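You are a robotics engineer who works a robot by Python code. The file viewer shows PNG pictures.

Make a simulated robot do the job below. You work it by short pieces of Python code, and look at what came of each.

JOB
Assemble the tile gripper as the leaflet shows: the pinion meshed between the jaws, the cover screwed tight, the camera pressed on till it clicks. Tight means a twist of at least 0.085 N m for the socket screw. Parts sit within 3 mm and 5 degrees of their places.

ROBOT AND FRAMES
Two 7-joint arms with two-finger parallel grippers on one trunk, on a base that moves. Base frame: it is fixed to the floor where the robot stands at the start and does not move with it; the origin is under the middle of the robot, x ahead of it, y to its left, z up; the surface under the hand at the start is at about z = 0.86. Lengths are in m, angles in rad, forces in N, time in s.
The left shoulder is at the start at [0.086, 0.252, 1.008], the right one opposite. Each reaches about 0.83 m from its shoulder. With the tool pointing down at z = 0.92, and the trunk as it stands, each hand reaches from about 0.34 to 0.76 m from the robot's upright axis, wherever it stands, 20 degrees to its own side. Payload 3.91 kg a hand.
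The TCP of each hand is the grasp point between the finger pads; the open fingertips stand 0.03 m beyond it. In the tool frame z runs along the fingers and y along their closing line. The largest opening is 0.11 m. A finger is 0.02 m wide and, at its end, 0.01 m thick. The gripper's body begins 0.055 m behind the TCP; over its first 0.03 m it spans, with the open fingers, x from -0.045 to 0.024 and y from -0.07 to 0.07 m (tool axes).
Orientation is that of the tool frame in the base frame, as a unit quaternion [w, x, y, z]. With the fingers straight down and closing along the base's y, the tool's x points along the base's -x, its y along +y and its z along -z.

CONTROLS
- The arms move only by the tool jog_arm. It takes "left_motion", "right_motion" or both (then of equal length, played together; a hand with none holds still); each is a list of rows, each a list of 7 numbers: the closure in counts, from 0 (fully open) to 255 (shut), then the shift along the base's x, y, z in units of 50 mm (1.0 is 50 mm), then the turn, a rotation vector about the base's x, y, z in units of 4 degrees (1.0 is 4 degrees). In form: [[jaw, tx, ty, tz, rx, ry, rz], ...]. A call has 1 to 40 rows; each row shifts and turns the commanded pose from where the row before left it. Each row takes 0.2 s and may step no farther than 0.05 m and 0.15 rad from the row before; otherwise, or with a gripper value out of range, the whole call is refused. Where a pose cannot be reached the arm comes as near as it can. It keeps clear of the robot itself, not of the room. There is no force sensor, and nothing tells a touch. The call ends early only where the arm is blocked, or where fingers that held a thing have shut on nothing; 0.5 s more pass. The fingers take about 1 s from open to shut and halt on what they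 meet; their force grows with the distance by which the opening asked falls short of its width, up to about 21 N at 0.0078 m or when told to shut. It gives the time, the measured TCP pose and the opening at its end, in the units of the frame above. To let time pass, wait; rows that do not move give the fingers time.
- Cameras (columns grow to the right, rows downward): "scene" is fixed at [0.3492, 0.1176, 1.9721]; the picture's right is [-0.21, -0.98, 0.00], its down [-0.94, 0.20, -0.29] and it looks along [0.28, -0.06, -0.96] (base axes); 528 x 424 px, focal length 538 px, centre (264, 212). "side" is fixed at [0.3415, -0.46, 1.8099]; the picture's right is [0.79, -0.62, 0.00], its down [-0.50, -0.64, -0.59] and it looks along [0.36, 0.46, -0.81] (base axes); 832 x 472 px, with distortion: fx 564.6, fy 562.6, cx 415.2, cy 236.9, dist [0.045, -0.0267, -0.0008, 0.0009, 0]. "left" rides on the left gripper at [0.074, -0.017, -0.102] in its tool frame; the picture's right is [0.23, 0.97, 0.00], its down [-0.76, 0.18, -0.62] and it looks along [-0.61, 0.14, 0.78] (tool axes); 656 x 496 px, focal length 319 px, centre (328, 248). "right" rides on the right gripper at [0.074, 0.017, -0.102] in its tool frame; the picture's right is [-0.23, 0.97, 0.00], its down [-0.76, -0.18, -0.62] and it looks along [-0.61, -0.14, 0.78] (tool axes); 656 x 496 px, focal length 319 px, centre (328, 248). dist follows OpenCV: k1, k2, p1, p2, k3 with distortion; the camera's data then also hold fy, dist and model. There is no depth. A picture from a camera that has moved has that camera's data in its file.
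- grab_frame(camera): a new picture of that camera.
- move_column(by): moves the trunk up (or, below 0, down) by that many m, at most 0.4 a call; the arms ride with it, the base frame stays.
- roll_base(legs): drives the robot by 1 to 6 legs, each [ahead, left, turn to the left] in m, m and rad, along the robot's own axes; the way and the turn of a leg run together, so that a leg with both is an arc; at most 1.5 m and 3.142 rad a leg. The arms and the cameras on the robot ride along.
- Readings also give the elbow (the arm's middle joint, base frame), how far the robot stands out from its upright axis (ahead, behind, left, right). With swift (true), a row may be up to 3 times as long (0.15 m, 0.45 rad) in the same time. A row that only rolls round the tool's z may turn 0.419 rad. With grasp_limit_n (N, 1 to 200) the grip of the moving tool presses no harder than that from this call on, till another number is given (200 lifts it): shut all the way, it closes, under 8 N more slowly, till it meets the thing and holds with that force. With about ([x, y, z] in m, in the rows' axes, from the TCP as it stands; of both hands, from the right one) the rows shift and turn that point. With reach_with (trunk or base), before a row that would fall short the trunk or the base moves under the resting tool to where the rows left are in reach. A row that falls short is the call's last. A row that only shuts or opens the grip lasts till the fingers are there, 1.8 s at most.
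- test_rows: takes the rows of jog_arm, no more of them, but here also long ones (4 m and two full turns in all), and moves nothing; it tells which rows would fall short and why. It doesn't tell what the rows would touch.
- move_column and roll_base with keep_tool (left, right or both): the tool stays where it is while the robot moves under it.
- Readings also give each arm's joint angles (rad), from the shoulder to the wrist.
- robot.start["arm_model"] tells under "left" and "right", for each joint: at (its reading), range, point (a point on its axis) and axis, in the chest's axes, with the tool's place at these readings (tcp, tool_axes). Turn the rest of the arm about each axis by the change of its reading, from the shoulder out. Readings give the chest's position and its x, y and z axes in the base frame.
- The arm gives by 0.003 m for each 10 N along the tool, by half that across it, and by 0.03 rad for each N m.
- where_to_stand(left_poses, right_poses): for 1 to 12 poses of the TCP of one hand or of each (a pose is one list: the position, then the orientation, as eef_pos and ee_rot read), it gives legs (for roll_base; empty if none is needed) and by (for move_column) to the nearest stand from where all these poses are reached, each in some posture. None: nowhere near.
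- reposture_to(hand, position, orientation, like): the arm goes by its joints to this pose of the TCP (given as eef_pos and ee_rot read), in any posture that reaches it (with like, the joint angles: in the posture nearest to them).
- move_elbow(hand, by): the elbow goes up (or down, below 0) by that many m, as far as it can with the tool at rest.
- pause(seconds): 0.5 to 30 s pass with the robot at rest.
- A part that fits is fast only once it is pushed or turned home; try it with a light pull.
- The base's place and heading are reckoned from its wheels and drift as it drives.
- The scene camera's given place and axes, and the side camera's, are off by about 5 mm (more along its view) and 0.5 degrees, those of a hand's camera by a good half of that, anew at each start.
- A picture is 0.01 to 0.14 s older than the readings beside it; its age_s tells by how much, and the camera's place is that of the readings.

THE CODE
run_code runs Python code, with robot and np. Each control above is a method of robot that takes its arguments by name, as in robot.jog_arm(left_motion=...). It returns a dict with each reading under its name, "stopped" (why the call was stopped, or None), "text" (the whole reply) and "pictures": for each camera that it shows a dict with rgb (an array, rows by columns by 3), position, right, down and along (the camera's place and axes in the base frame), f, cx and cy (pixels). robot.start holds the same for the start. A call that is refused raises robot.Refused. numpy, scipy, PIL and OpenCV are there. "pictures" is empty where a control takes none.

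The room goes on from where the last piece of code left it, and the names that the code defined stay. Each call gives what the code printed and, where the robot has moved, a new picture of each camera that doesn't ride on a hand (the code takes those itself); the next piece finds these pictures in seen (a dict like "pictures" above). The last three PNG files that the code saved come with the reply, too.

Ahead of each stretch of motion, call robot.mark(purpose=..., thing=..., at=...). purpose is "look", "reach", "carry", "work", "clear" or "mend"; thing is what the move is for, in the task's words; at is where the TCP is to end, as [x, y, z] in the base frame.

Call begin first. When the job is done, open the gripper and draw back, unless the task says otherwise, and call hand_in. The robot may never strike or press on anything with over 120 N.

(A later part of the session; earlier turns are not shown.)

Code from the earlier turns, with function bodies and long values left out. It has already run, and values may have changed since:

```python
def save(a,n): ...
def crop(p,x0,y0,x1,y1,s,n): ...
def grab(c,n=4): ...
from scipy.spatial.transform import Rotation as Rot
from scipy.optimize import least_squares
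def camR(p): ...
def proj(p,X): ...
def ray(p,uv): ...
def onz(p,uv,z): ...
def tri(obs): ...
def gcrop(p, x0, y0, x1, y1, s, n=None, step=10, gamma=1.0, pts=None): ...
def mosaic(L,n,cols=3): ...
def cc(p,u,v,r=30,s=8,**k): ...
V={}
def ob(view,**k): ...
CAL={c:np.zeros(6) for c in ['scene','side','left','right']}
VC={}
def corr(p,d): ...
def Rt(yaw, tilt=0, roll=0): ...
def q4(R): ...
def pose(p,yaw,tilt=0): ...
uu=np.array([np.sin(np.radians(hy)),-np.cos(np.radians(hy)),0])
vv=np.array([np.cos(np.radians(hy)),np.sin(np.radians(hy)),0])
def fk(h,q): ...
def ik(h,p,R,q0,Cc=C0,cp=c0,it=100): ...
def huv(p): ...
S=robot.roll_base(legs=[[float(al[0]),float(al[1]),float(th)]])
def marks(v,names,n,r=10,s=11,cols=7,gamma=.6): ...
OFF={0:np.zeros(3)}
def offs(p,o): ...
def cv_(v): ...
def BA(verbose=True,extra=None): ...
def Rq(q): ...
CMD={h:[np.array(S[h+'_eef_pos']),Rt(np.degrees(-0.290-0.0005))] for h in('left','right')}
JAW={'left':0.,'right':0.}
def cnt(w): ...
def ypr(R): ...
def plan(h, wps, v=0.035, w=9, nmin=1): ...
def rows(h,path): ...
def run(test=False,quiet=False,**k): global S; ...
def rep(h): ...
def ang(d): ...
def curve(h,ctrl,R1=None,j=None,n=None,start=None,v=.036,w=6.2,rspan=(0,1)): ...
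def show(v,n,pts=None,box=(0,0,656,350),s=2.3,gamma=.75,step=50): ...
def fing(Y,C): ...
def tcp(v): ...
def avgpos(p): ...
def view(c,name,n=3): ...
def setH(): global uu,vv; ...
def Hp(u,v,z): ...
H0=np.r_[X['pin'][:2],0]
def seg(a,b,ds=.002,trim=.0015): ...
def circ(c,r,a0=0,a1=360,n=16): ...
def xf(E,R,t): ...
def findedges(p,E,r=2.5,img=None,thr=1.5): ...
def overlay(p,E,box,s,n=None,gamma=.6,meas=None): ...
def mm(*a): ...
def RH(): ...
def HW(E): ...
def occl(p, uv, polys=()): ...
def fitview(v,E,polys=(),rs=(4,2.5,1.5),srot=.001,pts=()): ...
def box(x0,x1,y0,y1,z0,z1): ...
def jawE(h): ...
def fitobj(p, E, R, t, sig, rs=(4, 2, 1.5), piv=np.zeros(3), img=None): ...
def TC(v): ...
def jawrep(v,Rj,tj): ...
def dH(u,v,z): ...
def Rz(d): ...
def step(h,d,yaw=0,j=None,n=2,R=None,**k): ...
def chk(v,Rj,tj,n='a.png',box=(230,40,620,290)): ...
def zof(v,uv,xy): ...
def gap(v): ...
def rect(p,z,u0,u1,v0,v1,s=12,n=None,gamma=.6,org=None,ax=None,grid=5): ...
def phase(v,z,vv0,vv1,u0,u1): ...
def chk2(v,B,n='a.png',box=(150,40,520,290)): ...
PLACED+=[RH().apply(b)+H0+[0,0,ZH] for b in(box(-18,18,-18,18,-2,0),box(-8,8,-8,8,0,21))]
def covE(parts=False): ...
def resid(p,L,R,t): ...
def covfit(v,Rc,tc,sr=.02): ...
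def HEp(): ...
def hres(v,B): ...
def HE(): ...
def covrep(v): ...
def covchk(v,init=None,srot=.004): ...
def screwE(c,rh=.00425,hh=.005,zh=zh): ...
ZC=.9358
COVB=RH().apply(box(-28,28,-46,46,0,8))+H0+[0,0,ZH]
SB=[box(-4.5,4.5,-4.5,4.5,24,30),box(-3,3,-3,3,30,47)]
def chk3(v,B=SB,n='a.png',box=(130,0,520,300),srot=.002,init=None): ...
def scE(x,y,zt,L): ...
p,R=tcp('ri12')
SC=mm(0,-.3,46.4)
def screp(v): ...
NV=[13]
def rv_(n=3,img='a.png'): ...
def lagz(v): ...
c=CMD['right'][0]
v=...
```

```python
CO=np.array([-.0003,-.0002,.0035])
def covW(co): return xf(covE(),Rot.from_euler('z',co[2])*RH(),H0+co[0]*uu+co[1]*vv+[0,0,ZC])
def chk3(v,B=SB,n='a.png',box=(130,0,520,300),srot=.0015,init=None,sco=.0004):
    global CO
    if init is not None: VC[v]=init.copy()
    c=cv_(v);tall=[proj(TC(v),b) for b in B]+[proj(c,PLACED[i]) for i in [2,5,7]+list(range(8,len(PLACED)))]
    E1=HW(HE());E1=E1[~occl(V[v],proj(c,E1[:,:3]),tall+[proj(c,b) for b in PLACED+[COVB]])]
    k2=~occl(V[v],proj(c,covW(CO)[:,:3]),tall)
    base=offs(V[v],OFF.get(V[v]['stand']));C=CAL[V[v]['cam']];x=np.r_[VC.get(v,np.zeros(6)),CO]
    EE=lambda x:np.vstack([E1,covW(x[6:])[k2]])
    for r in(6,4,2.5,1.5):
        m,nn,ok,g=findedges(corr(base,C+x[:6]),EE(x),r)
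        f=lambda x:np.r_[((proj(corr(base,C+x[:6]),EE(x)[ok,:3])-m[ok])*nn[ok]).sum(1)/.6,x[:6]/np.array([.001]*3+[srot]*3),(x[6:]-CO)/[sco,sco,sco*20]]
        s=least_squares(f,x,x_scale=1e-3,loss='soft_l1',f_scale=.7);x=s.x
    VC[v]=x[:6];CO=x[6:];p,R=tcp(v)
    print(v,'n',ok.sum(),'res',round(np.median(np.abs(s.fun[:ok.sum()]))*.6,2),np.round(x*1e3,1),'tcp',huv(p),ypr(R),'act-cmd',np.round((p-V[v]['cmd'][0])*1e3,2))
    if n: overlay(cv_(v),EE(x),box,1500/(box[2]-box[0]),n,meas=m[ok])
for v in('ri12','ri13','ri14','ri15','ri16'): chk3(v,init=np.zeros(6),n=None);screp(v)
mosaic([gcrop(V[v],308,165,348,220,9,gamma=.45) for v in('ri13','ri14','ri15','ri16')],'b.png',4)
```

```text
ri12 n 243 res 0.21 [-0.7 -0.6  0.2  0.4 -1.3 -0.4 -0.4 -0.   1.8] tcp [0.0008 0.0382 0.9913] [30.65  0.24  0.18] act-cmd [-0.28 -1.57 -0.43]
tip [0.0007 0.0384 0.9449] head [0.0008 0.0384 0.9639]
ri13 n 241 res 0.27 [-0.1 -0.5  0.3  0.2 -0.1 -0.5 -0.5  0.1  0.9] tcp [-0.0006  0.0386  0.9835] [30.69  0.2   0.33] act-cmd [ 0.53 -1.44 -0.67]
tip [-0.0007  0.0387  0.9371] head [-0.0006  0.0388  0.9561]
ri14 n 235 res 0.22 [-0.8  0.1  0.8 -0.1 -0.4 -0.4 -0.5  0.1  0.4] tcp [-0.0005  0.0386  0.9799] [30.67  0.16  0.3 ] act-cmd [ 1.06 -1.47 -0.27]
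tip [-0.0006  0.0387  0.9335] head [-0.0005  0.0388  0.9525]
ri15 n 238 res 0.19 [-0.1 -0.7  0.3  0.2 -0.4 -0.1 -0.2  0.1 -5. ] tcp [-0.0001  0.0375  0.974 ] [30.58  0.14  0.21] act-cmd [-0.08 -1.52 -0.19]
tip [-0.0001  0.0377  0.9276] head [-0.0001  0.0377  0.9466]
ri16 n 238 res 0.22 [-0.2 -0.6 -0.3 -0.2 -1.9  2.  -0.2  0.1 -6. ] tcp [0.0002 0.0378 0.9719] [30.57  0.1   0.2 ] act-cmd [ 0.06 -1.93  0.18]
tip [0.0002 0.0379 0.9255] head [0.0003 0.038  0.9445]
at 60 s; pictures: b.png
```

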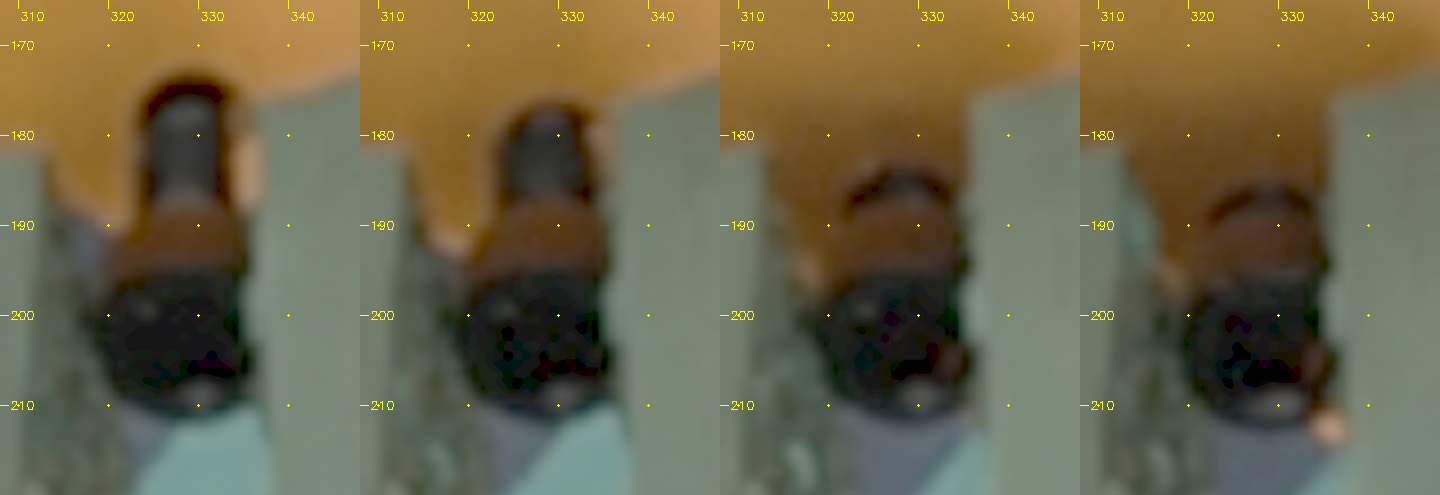

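```python
def spin(h,deg,dz=0,j=None,per=23,start=None):
    p,R=CMD[h] if start is None else start[:2];j=(JAW[h] if start is None else start[2]) if j is None else j
    n=int(np.ceil(abs(deg)/per));return [(p+[0,0,dz*i/n/1e3],Rz(deg*i/n)*R,j) for i in range(1,n+1)]
try: run(test=True,right=spin('right',-330,-.75))
except robot.Refused as e: print('refused',e)
```

```text
every row is in reach
at 60 s; pictures: scene, side
```

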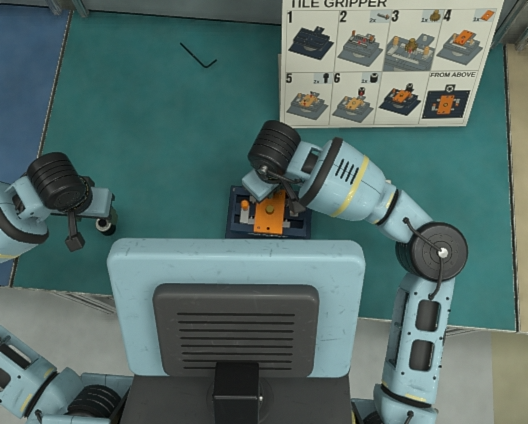

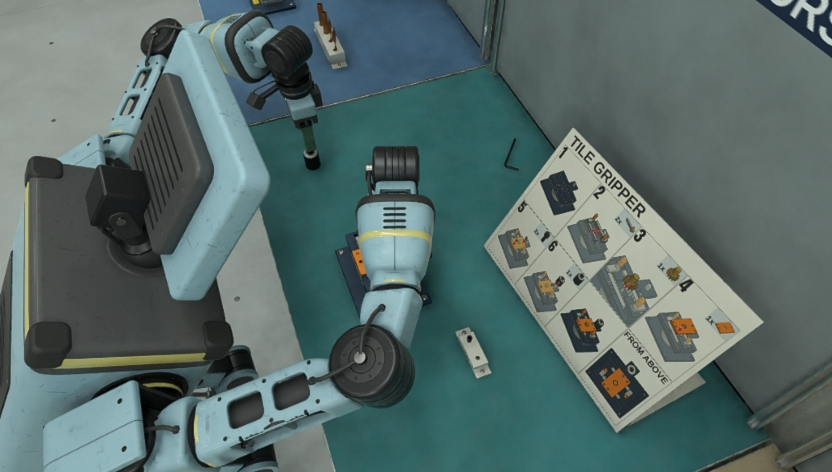

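```python
robot.mark(purpose='work',thing='socket screw',at=Hp(0,.038,.967).tolist())
run(right=spin('right',-138,-.7,per=20))
v=rv_(4)
show(v,'b.png',None,box=(280,150,380,230),s=10,step=10,gamma=.45)
```

```text
right t 62.1 pos [0.6825 0.0267 0.9706] err mm [ 0.5 -1.7 -0.4] ypr [-107.25    0.16    0.02] cmd [-107.15   -0.      0.  ] w 0.0091 q [2.627, 0.202, -1.737, 1.386, -1.138, 1.585, -0.412] chest [0.2383, 0.1818, 1.0179]
ri17 n 223 res 0.24 [-0.3 -1.1  0.3 -4.   0.1  0.5  0.2  0.  -2.5] tcp [-0.0006  0.038   0.9706] [-107.1     0.35    0.01] act-cmd [ 0.51 -1.25 -0.42]
tip [-0.0003  0.0377  0.9242] head [-0.0004  0.0377  0.9432]
at 62 s; pictures: scene, side, a.png, b.png
```

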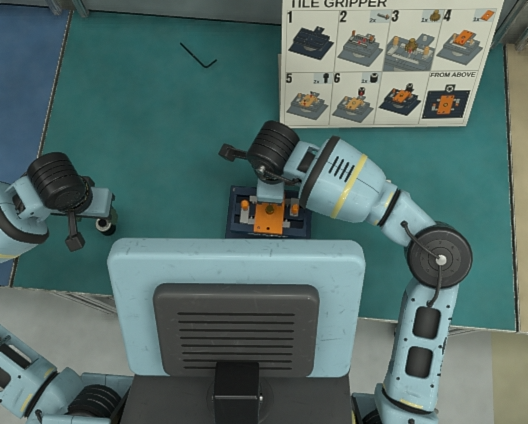

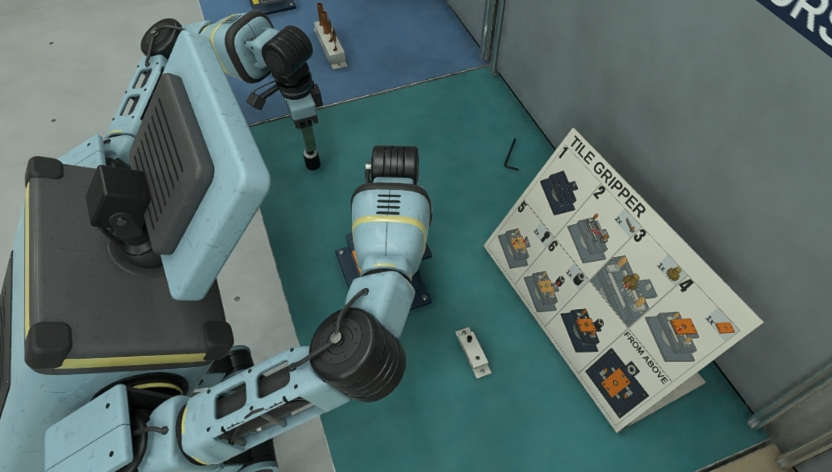

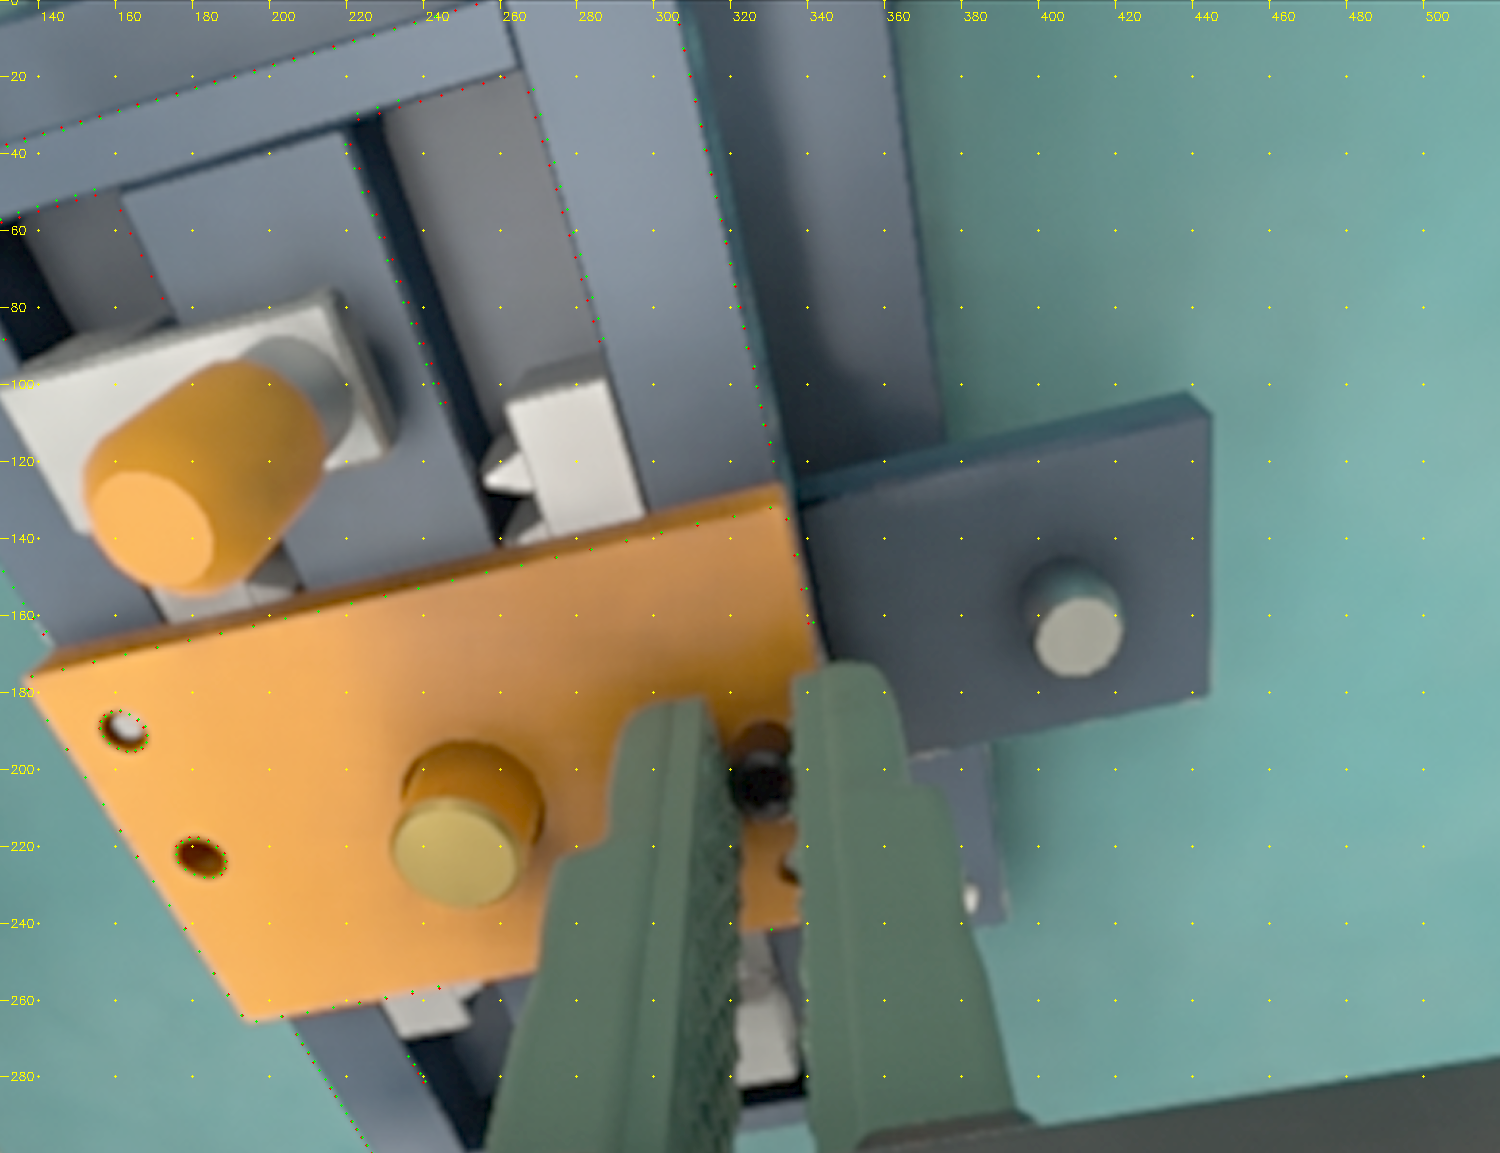

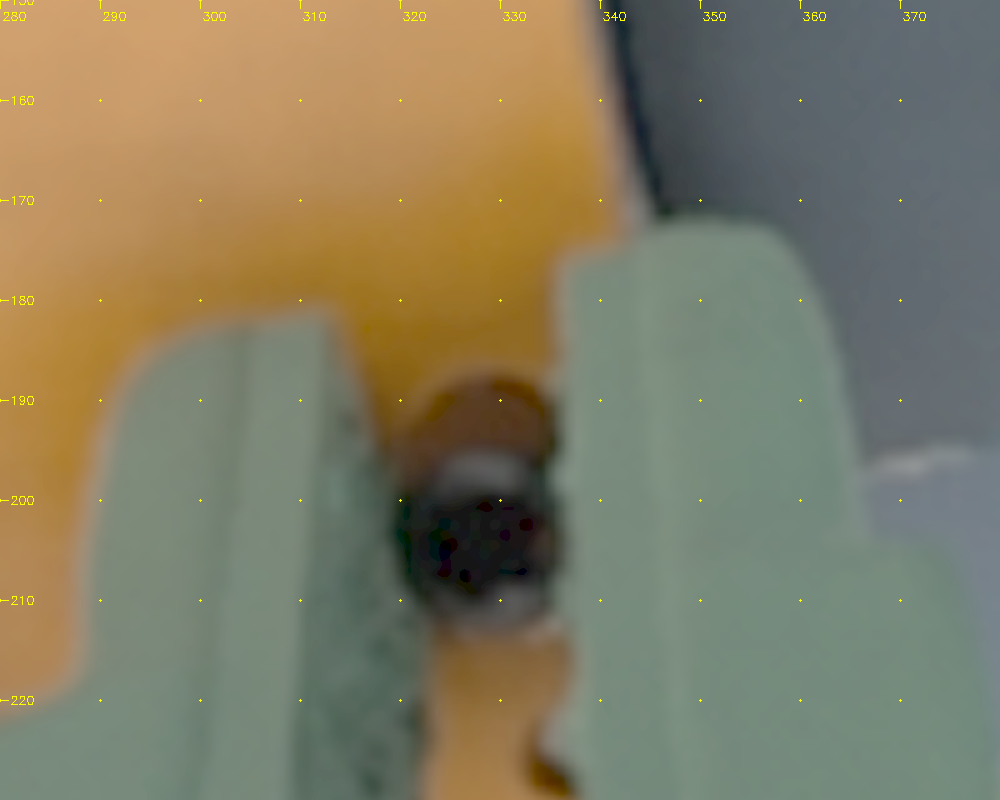

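```python
def headz(v,sv=.038,z0=None,r=.00425):
    p,R=tcp(v);c=cv_(v);a=ang(Hp(0,sv,0)-c['position']);z=p[2]-.025 if z0 is None else z0
    for rr in(3,1.5):
        m,nn,ok,g=findedges(c,circ(Hp(0,sv,z),r,a-25,a+25,9),rr)
        z=least_squares(lambda x:((proj(c,circ(Hp(0,sv,x[0]),r,a-25,a+25,9)[ok,:3])-m[ok])*nn[ok]).sum(1),[z],x_scale=1e-3).x[0]
    print(v,'head top above cover mm',round((z-ZC)*1e3,2),'in tool z',round((p[2]-z)*1e3,2),'edge row',np.round(m[4],1));return z
run(right=spin('right',-192,-1.5,per=22))
v=rv_(4)
for k in range(15,NV[0]+1):headz('ri%d'%k)
show(v,'b.png',None,box=(280,150,380,230),s=10,step=10,gamma=.45)
print([l for l in S['text'].split('\n') if 'allow' in l])
```

```text
right t 64.3 pos [0.6824 0.0264 0.9712] err mm [ 0.4 -2.   1.7] ypr [60.77 -0.17 -0.3 ] cmd [60.85 -0.    0.  ] w 0.0091 q [2.766, 0.166, -1.946, 1.391, -0.965, 1.449, 2.866] chest [0.2382, 0.1819, 1.0183]
ri18 n 209 res 0.19 [-0.4 -0.5  0.8 -0.6  1.2  0.3 -0.3 -0.  -5.9] tcp [-0.0002  0.0378  0.9699] [60.76 -0.16 -0.22] act-cmd [ 0.14 -1.58  0.4 ]
tip [0.0001 0.0382 0.9235] head [0.     0.0381 0.9425]
ri15 head top above cover mm 13.84 in tool z 24.37 edge row [328.3 212.4]
ri16 head top above cover mm 12.44 in tool z 23.64 edge row [329.3 213.2]
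ri17 head top above cover mm 9.38 in tool z 25.4 edge row [329.6 213.2]
ri18 head top above cover mm 10.92 in tool z 23.18 edge row [328.9 213.3]
["right joints allow a turn about the tool's z of: [0.175, -5.934]"]
at 64 s; pictures: scene, side, a.png, b.png
```

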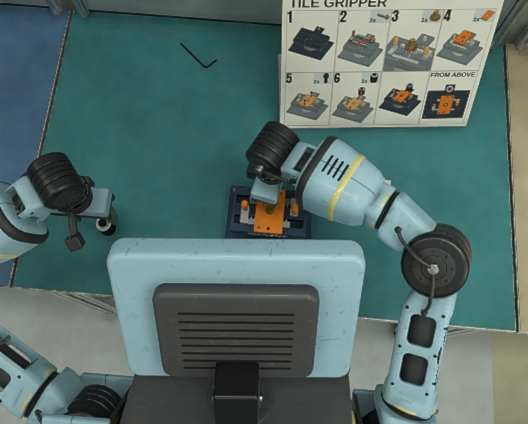

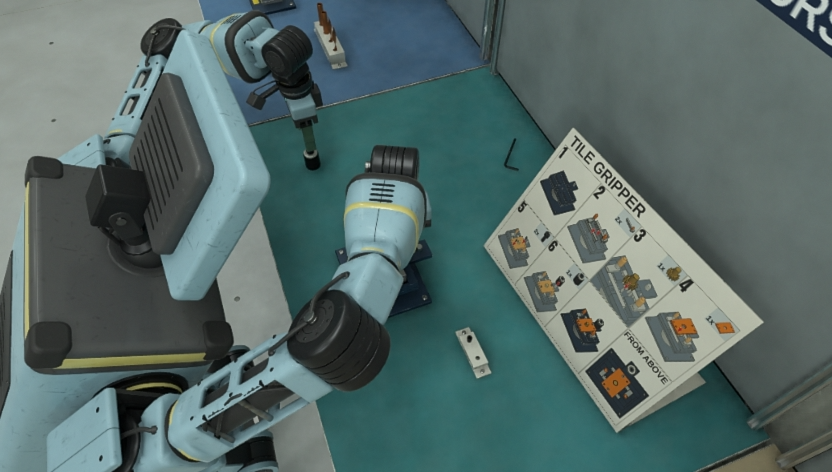

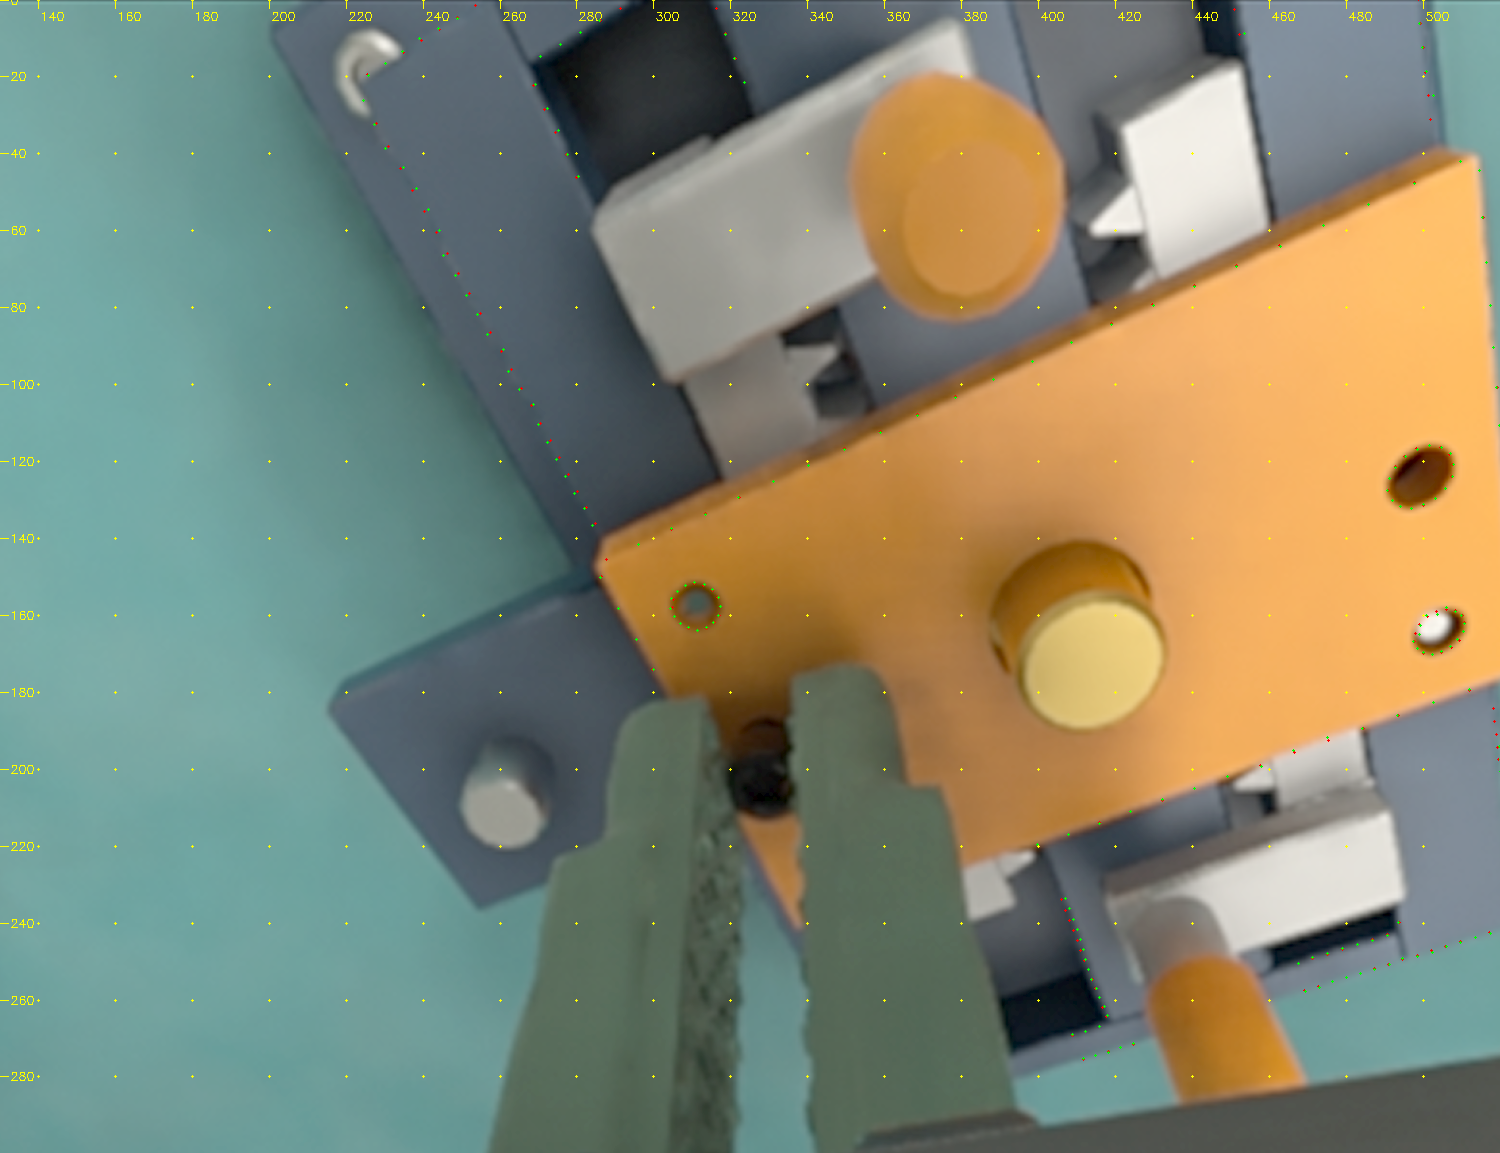

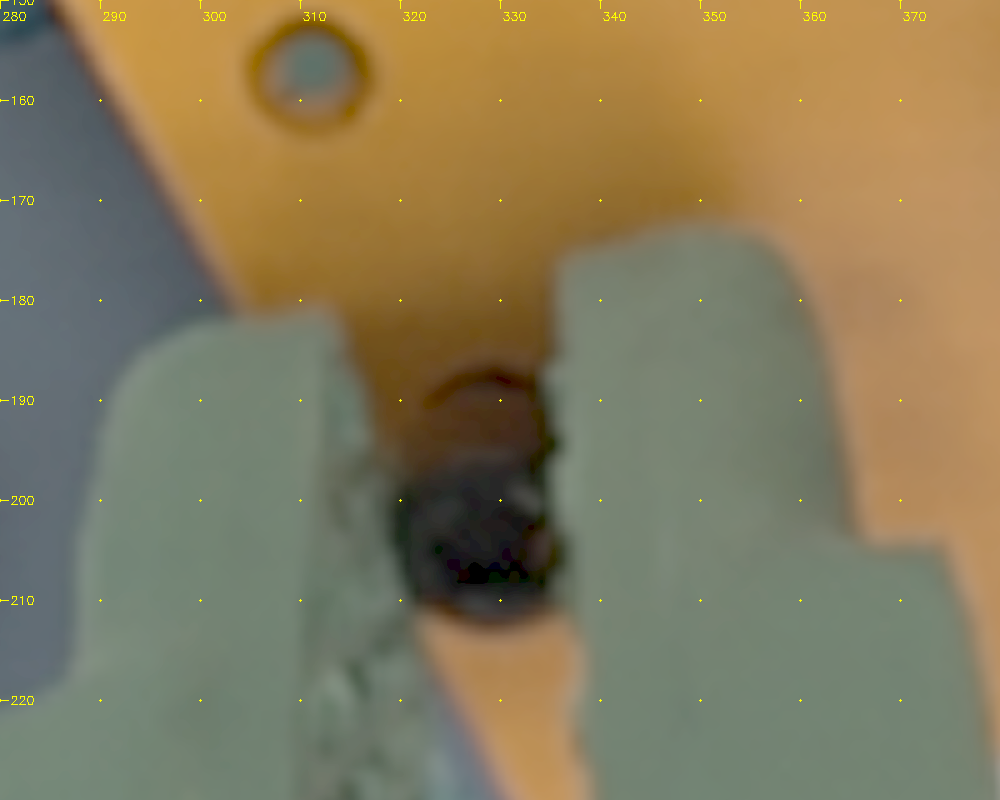

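```python
pr=plan('right',[(None,None,cnt(.018),1)])
pr+=spin('right',330,1.6,start=pr[-1])
run(right=pr)
v=rv_(6);headz(v)
show(v,'b.png',None,box=(280,150,380,230),s=10,step=10,gamma=.45)
print([l for l in S['text'].split('\n') if 'allow' in l])
```

```text
right t 68.2 pos [0.6819 0.0275 0.971 ] err mm [-0.1 -0.9 -0.1] ypr [31.21  0.03  0.11] cmd [30.85 -0.    0.  ] w 0.018 q [2.393, 0.202, -1.391, 1.386, -1.407, 1.82, -2.754] chest [0.2376, 0.1817, 1.0186]
ri19 n 225 res 0.2 [ 0.1 -1.   0.   0.5 -3.3  2.  -0.1  0.1 -5.3] tcp [-0.0006  0.0373  0.9709] [30.94  0.09  0.08] act-cmd [-0.2  -1.06 -0.16]
tip [-0.0004  0.0375  0.9245] head [-0.0004  0.0375  0.9435]
ri19 head top above cover mm 11.21 in tool z 23.94 edge row [327.3 212.8]
["right joints allow a turn about the tool's z of: [5.934, -0.175]"]
at 68 s; pictures: scene, side, a.png, b.png
```

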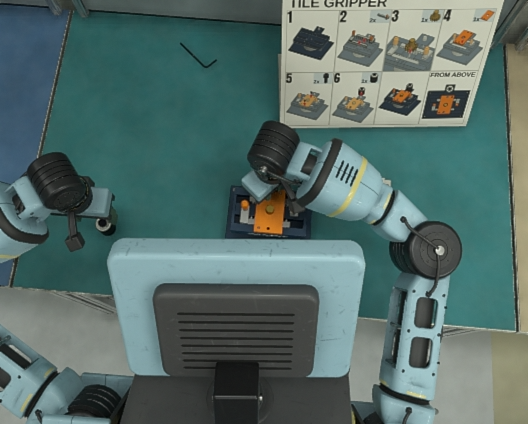

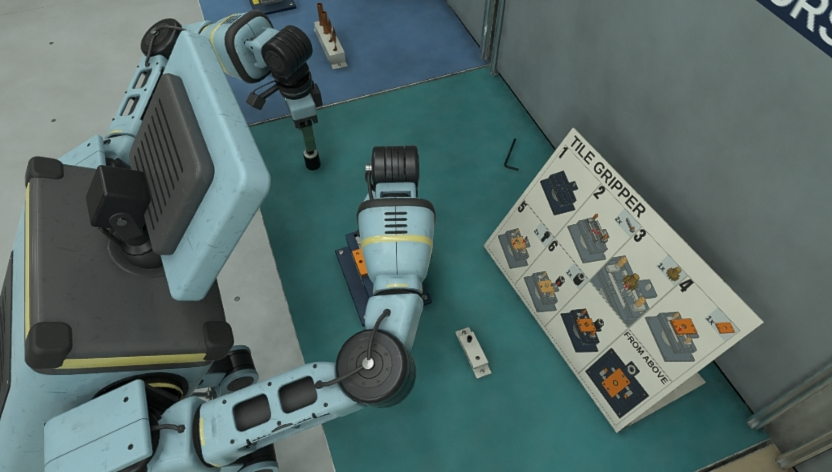

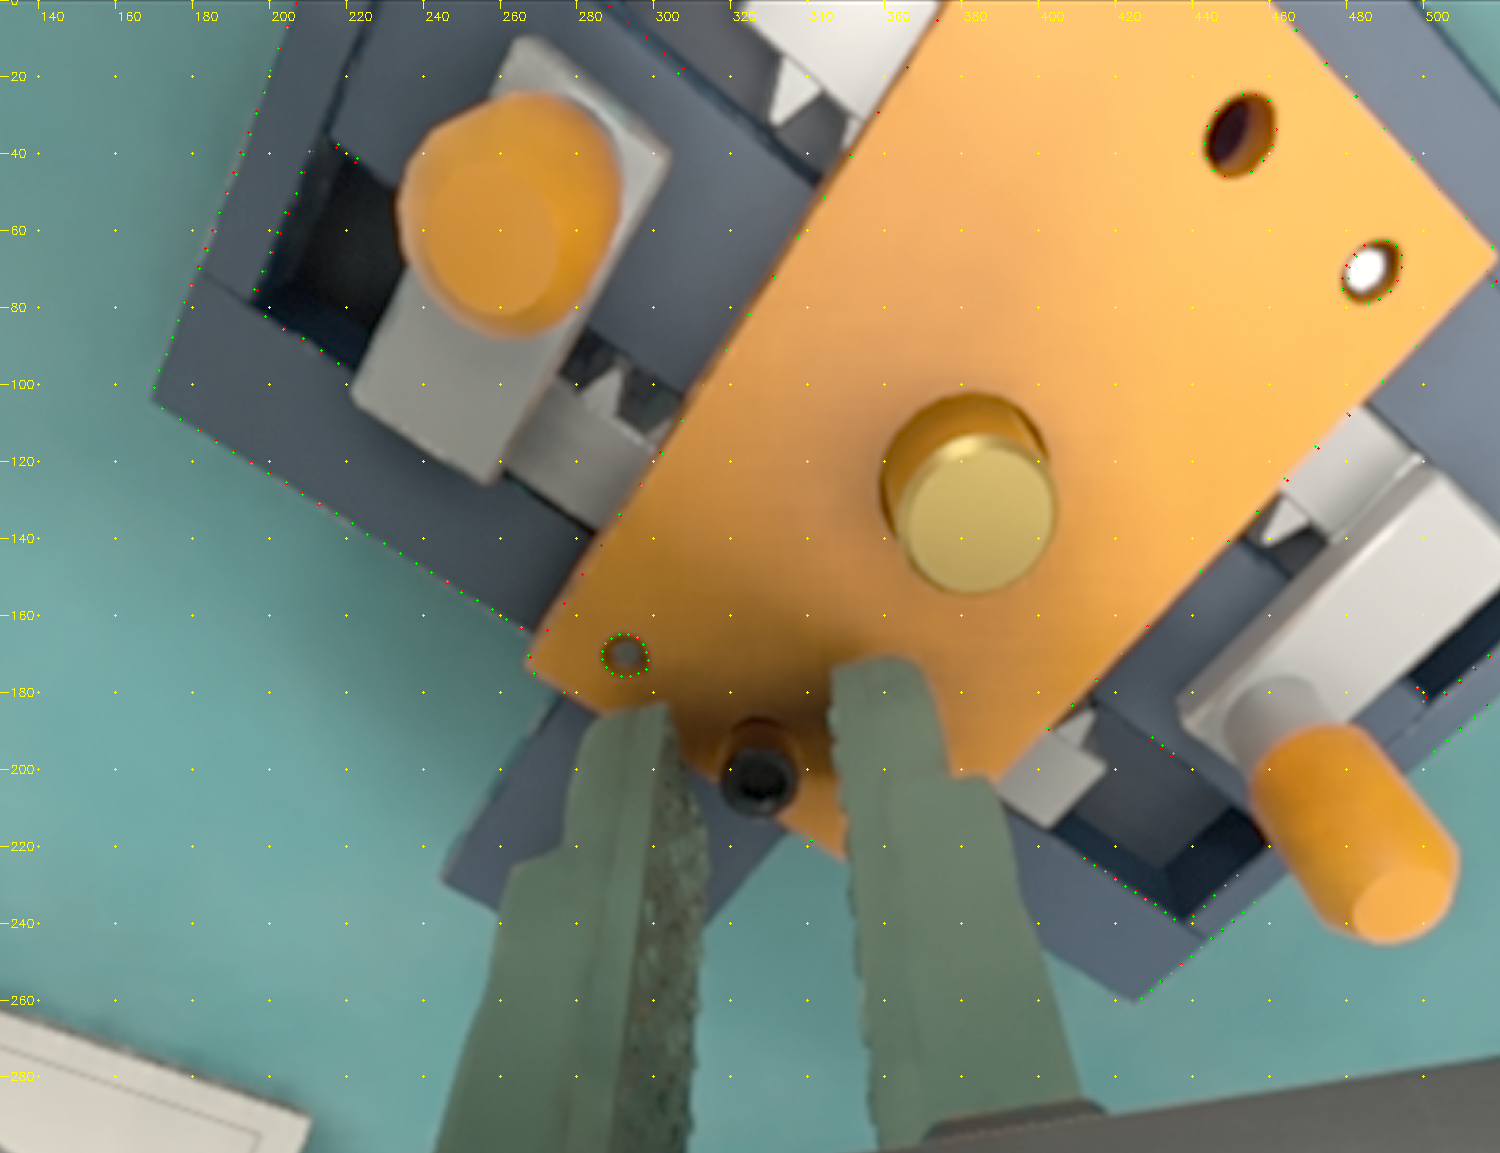

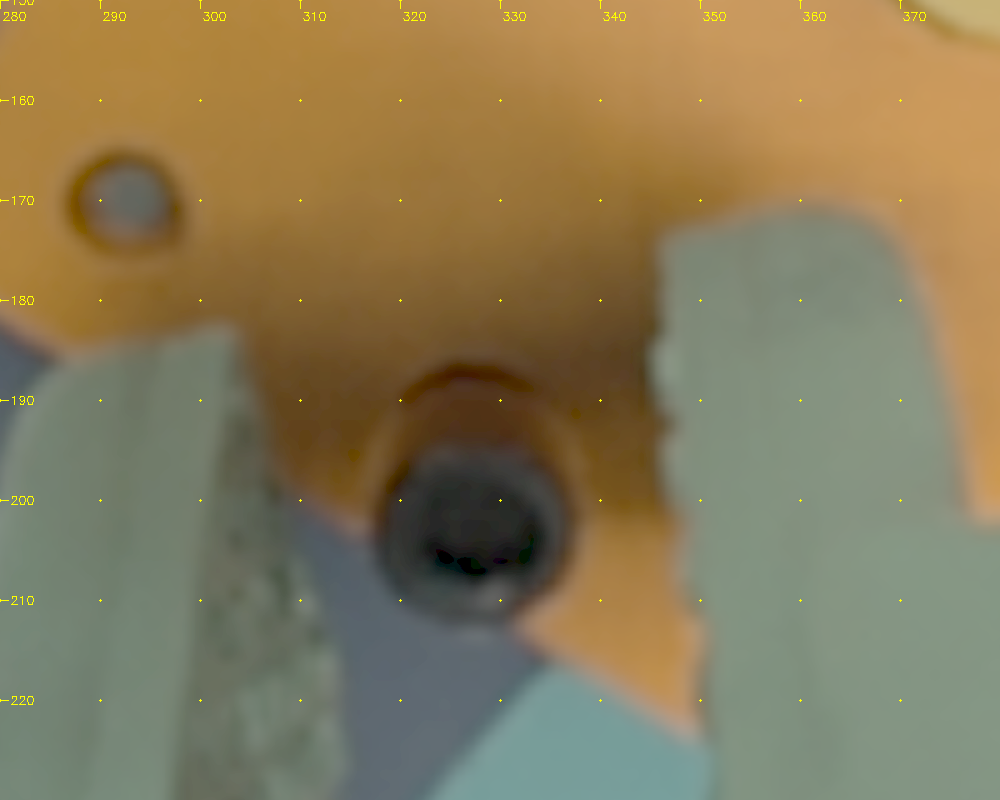

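```python
def stroke(dz,d=np.zeros(3),deg=-330,per=22):
    pr=plan('right',[(CMD['right'][0]+d,None,None,1)]) if np.linalg.norm(d)>1e-5 else []
    st=(CMD['right'][0]+d,CMD['right'][1],255);pr+=[st]+spin('right',deg,dz,start=st,per=per)
    run(right=pr)
def rewind(dz=0,deg=330):
    pr=plan('right',[(None,None,cnt(.018),1)]);pr+=spin('right',deg,dz,start=pr[-1]);run(right=pr)
stroke(-1.2,dH(.35,.45,0));v=rv_(3,None);headz(v)
rewind();v=rv_(6,None);headz(v)
mosaic([gcrop(V['ri%d'%k],303,175,353,225,10,gamma=.45) for k in(19,20,21)],'b.png',3)
```

```text
right t 72.2 pos [0.6807 0.0261 0.9691] err mm [-1.6 -1.8 -0.8] ypr [60.57  0.3  -0.17] cmd [60.85 -0.    0.  ] w 0.0086 q [2.765, 0.168, -1.948, 1.391, -0.962, 1.443, 2.866] chest [0.2384, 0.1829, 1.0193]
ri20 n 205 res 0.17 [-1.   0.3  0.5 -0.4  1.9 -0.3 -0.1  0.  -5.5] tcp [0.     0.0379 0.9698] [60.68  0.19 -0.13] act-cmd [-0.12 -1.31 -0.1 ]
tip [-0.0001  0.0383  0.9234] head [0.     0.0383 0.9424]
ri20 head top above cover mm 9.94 in tool z 24.05 edge row [329.2 212.3]
right t 76.3 pos [0.6811 0.0265 0.9686] err mm [-1.2 -1.4 -1.3] ypr [31.21  0.08 -0.14] cmd [30.85 -0.    0.  ] w 0.0175 q [2.393, 0.201, -1.396, 1.384, -1.408, 1.817, -2.754] chest [0.2386, 0.1828, 1.019]
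ri21 n 220 res 0.19 [-0.2  1.  -0.2 -0.3 -0.8  0.1 -0.1  0.1 -4.6] tcp [-0.0004  0.0379  0.9694] [31.05 -0.03 -0.05] act-cmd [ 0.06 -0.89 -0.52]
tip [-0.0002  0.0382  0.923 ] head [-0.0002  0.0382  0.942 ]
ri21 head top above cover mm 10.08 in tool z 23.49 edge row [328.4 212.7]
at 76 s; pictures: scene, side, b.png
```

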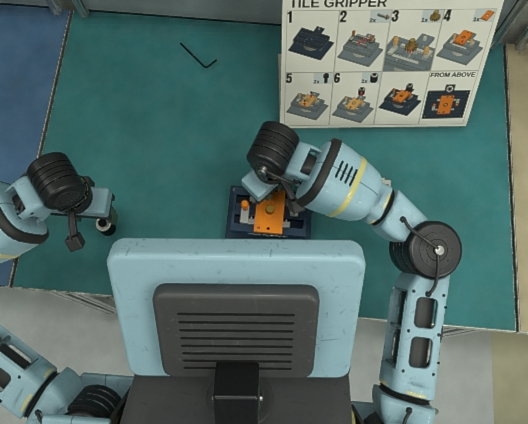

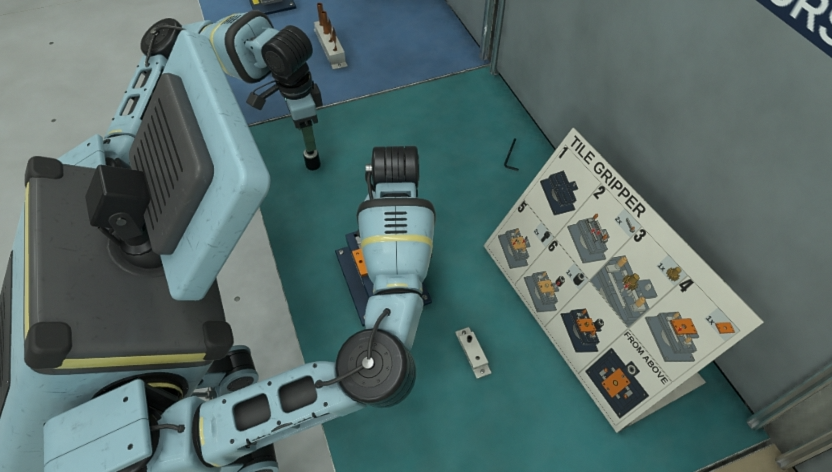

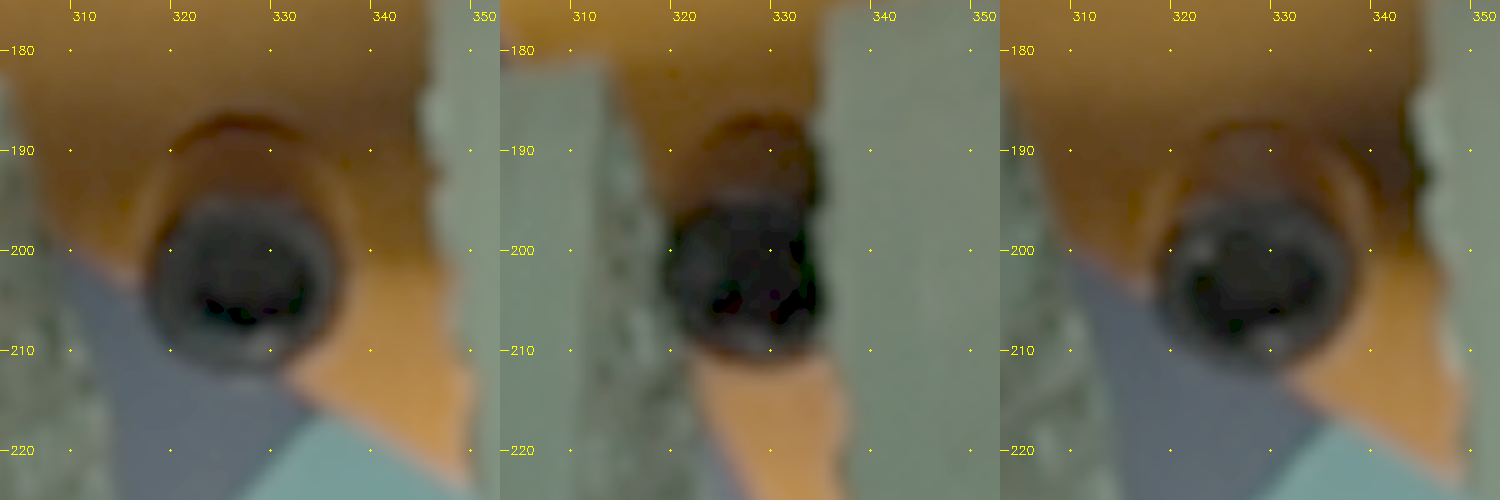

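```python
for i in range(2):
    stroke(-1.0,dH(0,0,.3) if i==0 else np.zeros(3));v=rv_(3,None);headz(v)
    rewind();v=rv_(6,None);headz(v)
mosaic([gcrop(V['ri%d'%k],303,175,353,225,10,gamma=.45) for k in(21,23,25)],'b.png',3)
```

```text
right t 80.4 pos [0.6816 0.0277 0.9685] err mm [-0.7 -0.2 -0.7] ypr [61.02  0.21  0.14] cmd [60.85 -0.    0.  ] w 0.0092 q [2.768, 0.164, -1.951, 1.388, -0.955, 1.443, 2.857] chest [0.2381, 0.1826, 1.0189]
ri22 n 203 res 0.2 [-1.2 -0.7  0.5 -1.6  0.7  2.5 -0.2  0.1 -5. ] tcp [-0.0004  0.0381  0.9682] [60.97  0.18  0.1 ] act-cmd [ 0.26 -1.   -0.95]
tip [-0.0005  0.0384  0.9218] head [-0.0004  0.0384  0.9408]
ri22 head top above cover mm 9.14 in tool z 23.31 edge row [329.2 212.3]
right t 84.4 pos [0.6816 0.0274 0.9681] err mm [-0.7 -0.5 -1.1] ypr [30.85 -0.11  0.03] cmd [30.85 -0.    0.  ] w 0.018 q [2.389, 0.204, -1.4, 1.388, -1.408, 1.812, -2.751] chest [0.2383, 0.1832, 1.0196]
ri23 n 220 res 0.21 [-0.7  0.2 -0.2 -0.2 -0.7 -0.3 -0.1  0.1 -3.7] tcp [-0.0002  0.0381  0.968 ] [30.82  0.01  0.05] act-cmd [ 0.13 -1.14 -1.16]
tip [-0.0001  0.0383  0.9216] head [-0.      0.0383  0.9406]
ri23 head top above cover mm 9.11 in tool z 23.13 edge row [329. 213.]
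right t 88.3 pos [0.6813 0.0269 0.9674] err mm [-1.  -1.  -0.8] ypr [60.83  0.16  0.04] cmd [60.85 -0.    0.  ] w 0.0088 q [2.751, 0.169, -1.934, 1.389, -0.974, 1.452, 2.869] chest [0.2382, 0.1832, 1.0195]
ri24 n 207 res 0.2 [-0.9  0.  -0.  -2.   1.3  0.4 -0.4  0.1 -6.3] tcp [-0.0002  0.0381  0.9674] [60.85  0.18 -0.01] act-cmd [ 0.16 -1.14 -0.84]
tip [-0.0003  0.0384  0.921 ] head [-0.0002  0.0384  0.94  ]
ri24 head top above cover mm 8.37 in tool z 23.19 edge row [329.3 212.7]
right t 92.4 pos [0.6812 0.0268 0.9674] err mm [-1.1 -1.1 -0.8] ypr [31.21 -0.03 -0.11] cmd [30.85 -0.    0.  ] w 0.0176 q [2.405, 0.204, -1.419, 1.386, -1.391, 1.801, -2.759] chest [0.2375, 0.1824, 1.0163]
ri25 n 219 res 0.19 [-0.1  0.   0.4 -0.2 -0.4  0.2 -0.2  0.4  4.1] tcp [-0.0002  0.0377  0.9675] [31.16 -0.12  0.04] act-cmd [-0.21 -1.09 -0.68]
tip [0.0001 0.0379 0.9211] head [0.0001 0.0379 0.9401]
ri25 head top above cover mm 8.22 in tool z 23.5 edge row [328.7 213.2]
at 92 s; pictures: scene, side, b.png
```

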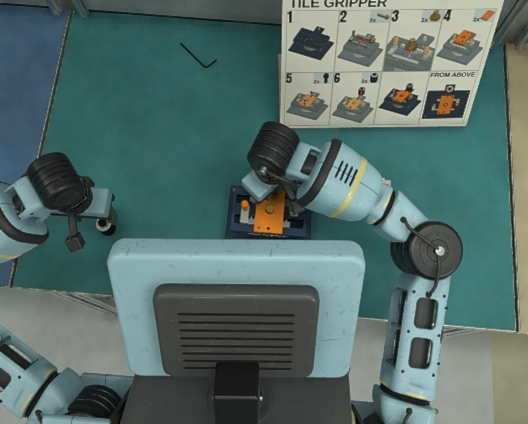

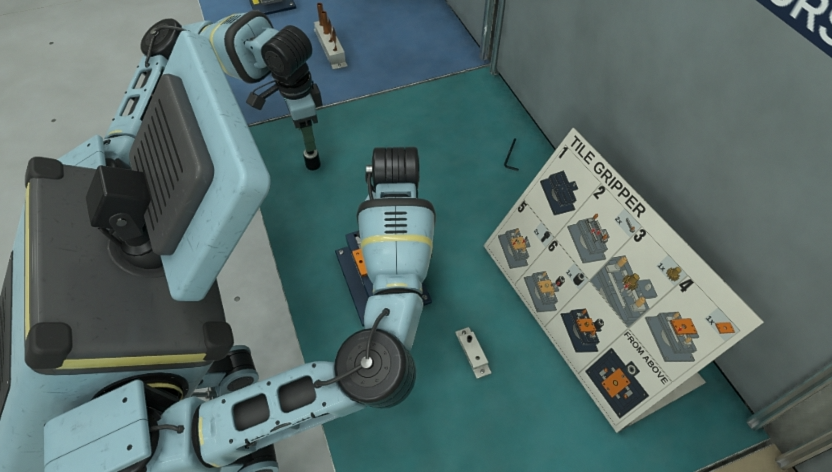

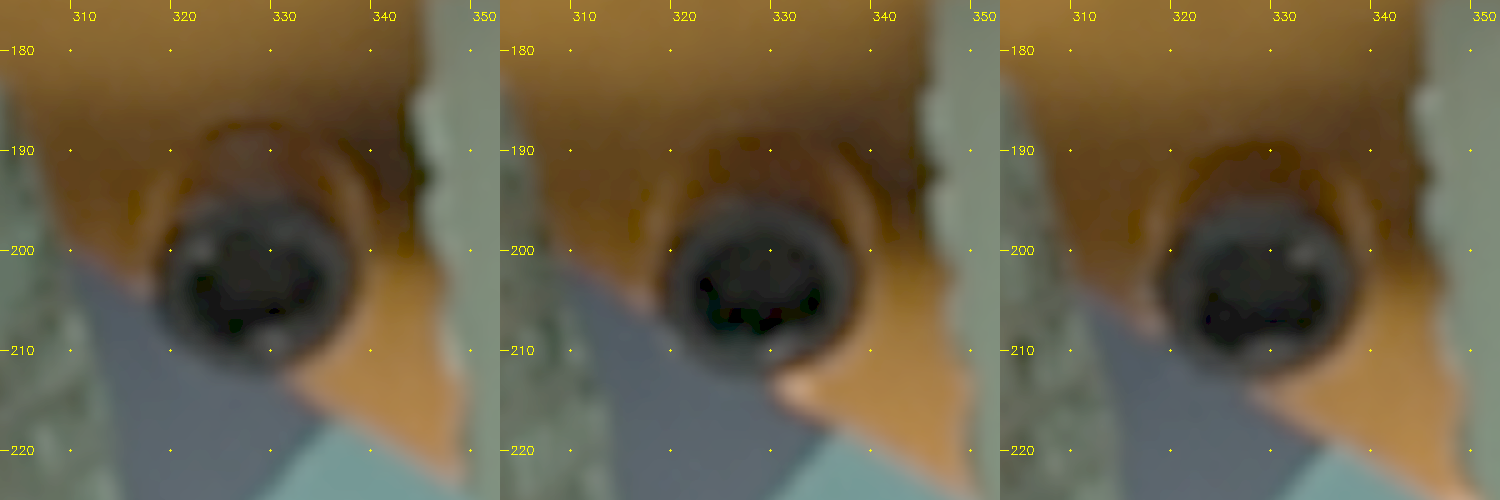

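```python
def rewind(dz=0,deg=330):
    c=CMD['right'][0];pr=plan('right',[(None,None,cnt(.018),1)]);q=spin('right',deg,dz,start=pr[-1]);n=len(q)
    pr+=[(p+[0,0,.003*min(1,(i+1)/2,(n-1-i)/2)],R,j) for i,(p,R,j) in enumerate(q)];run(right=pr)
def hexang(v,sv=.038,zt=None):
    c=cv_(v);zt=headz(v,sv)-.0012 if zt is None else zt
    return rect(c,zt,-6,6,-6,6,40,org=Hp(0,sv,0),gamma=.4,grid=2)
stroke(-.8,dH(0,0,1.0));v=rv_(3,None);headz(v)
rewind(.8);v=rv_(8,None)
mosaic([hexang('ri%d'%k) for k in(19,21,23,25,27)],'b.png',3)
```

```text
right t 96.5 pos [0.6812 0.0265 0.9674] err mm [-1.1 -1.4 -1. ] ypr [60.83 -0.2   0.12] cmd [60.85 -0.    0.  ] w 0.0092 q [2.737, 0.171, -1.916, 1.384, -0.991, 1.47, 2.876] chest [0.2384, 0.1825, 1.0197]
ri26 n 211 res 0.22 [-1.  -0.9  0.6 -3.9  1.5 -0.2 -0.5 -0.  -2. ] tcp [0.0003 0.038  0.9671] [60.76 -0.03  0.21] act-cmd [-0.06 -1.66 -1.25]
tip [0.0004 0.0382 0.9207] head [0.0004 0.0382 0.9397]
ri26 head top above cover mm 7.05 in tool z 24.3 edge row [329.6 212.6]
right t 100.5 pos [0.6826 0.0277 0.968 ] err mm [ 0.3 -0.2 -1.2] ypr [30.85 -0.03 -0.11] cmd [30.85 -0.    0.  ] w 0.0181 q [2.426, 0.206, -1.449, 1.386, -1.372, 1.78, -2.758] chest [0.2387, 0.1827, 1.0204]
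ri27 n 223 res 0.21 [-0.1 -0.2 -0.4  0.1 -1.   0.9 -0.1 -0.   0.4] tcp [-0.0006  0.0379  0.9683] [30.85 -0.11 -0.25] act-cmd [ 0.14 -0.71 -0.86]
tip [-0.0002  0.0383  0.9219] head [-0.0003  0.0382  0.9409]
ri19 head top above cover mm 11.21 in tool z 23.94 edge row [327.3 212.8]
ri21 head top above cover mm 10.08 in tool z 23.49 edge row [328.4 212.7]
ri23 head top above cover mm 9.11 in tool z 23.13 edge row [329. 213.]
ri25 head top above cover mm 8.22 in tool z 23.5 edge row [328.7 213.2]
ri27 head top above cover mm 7.34 in tool z 25.2 edge row [328.3 210.4]
at 100 s; pictures: scene, side, b.png
```

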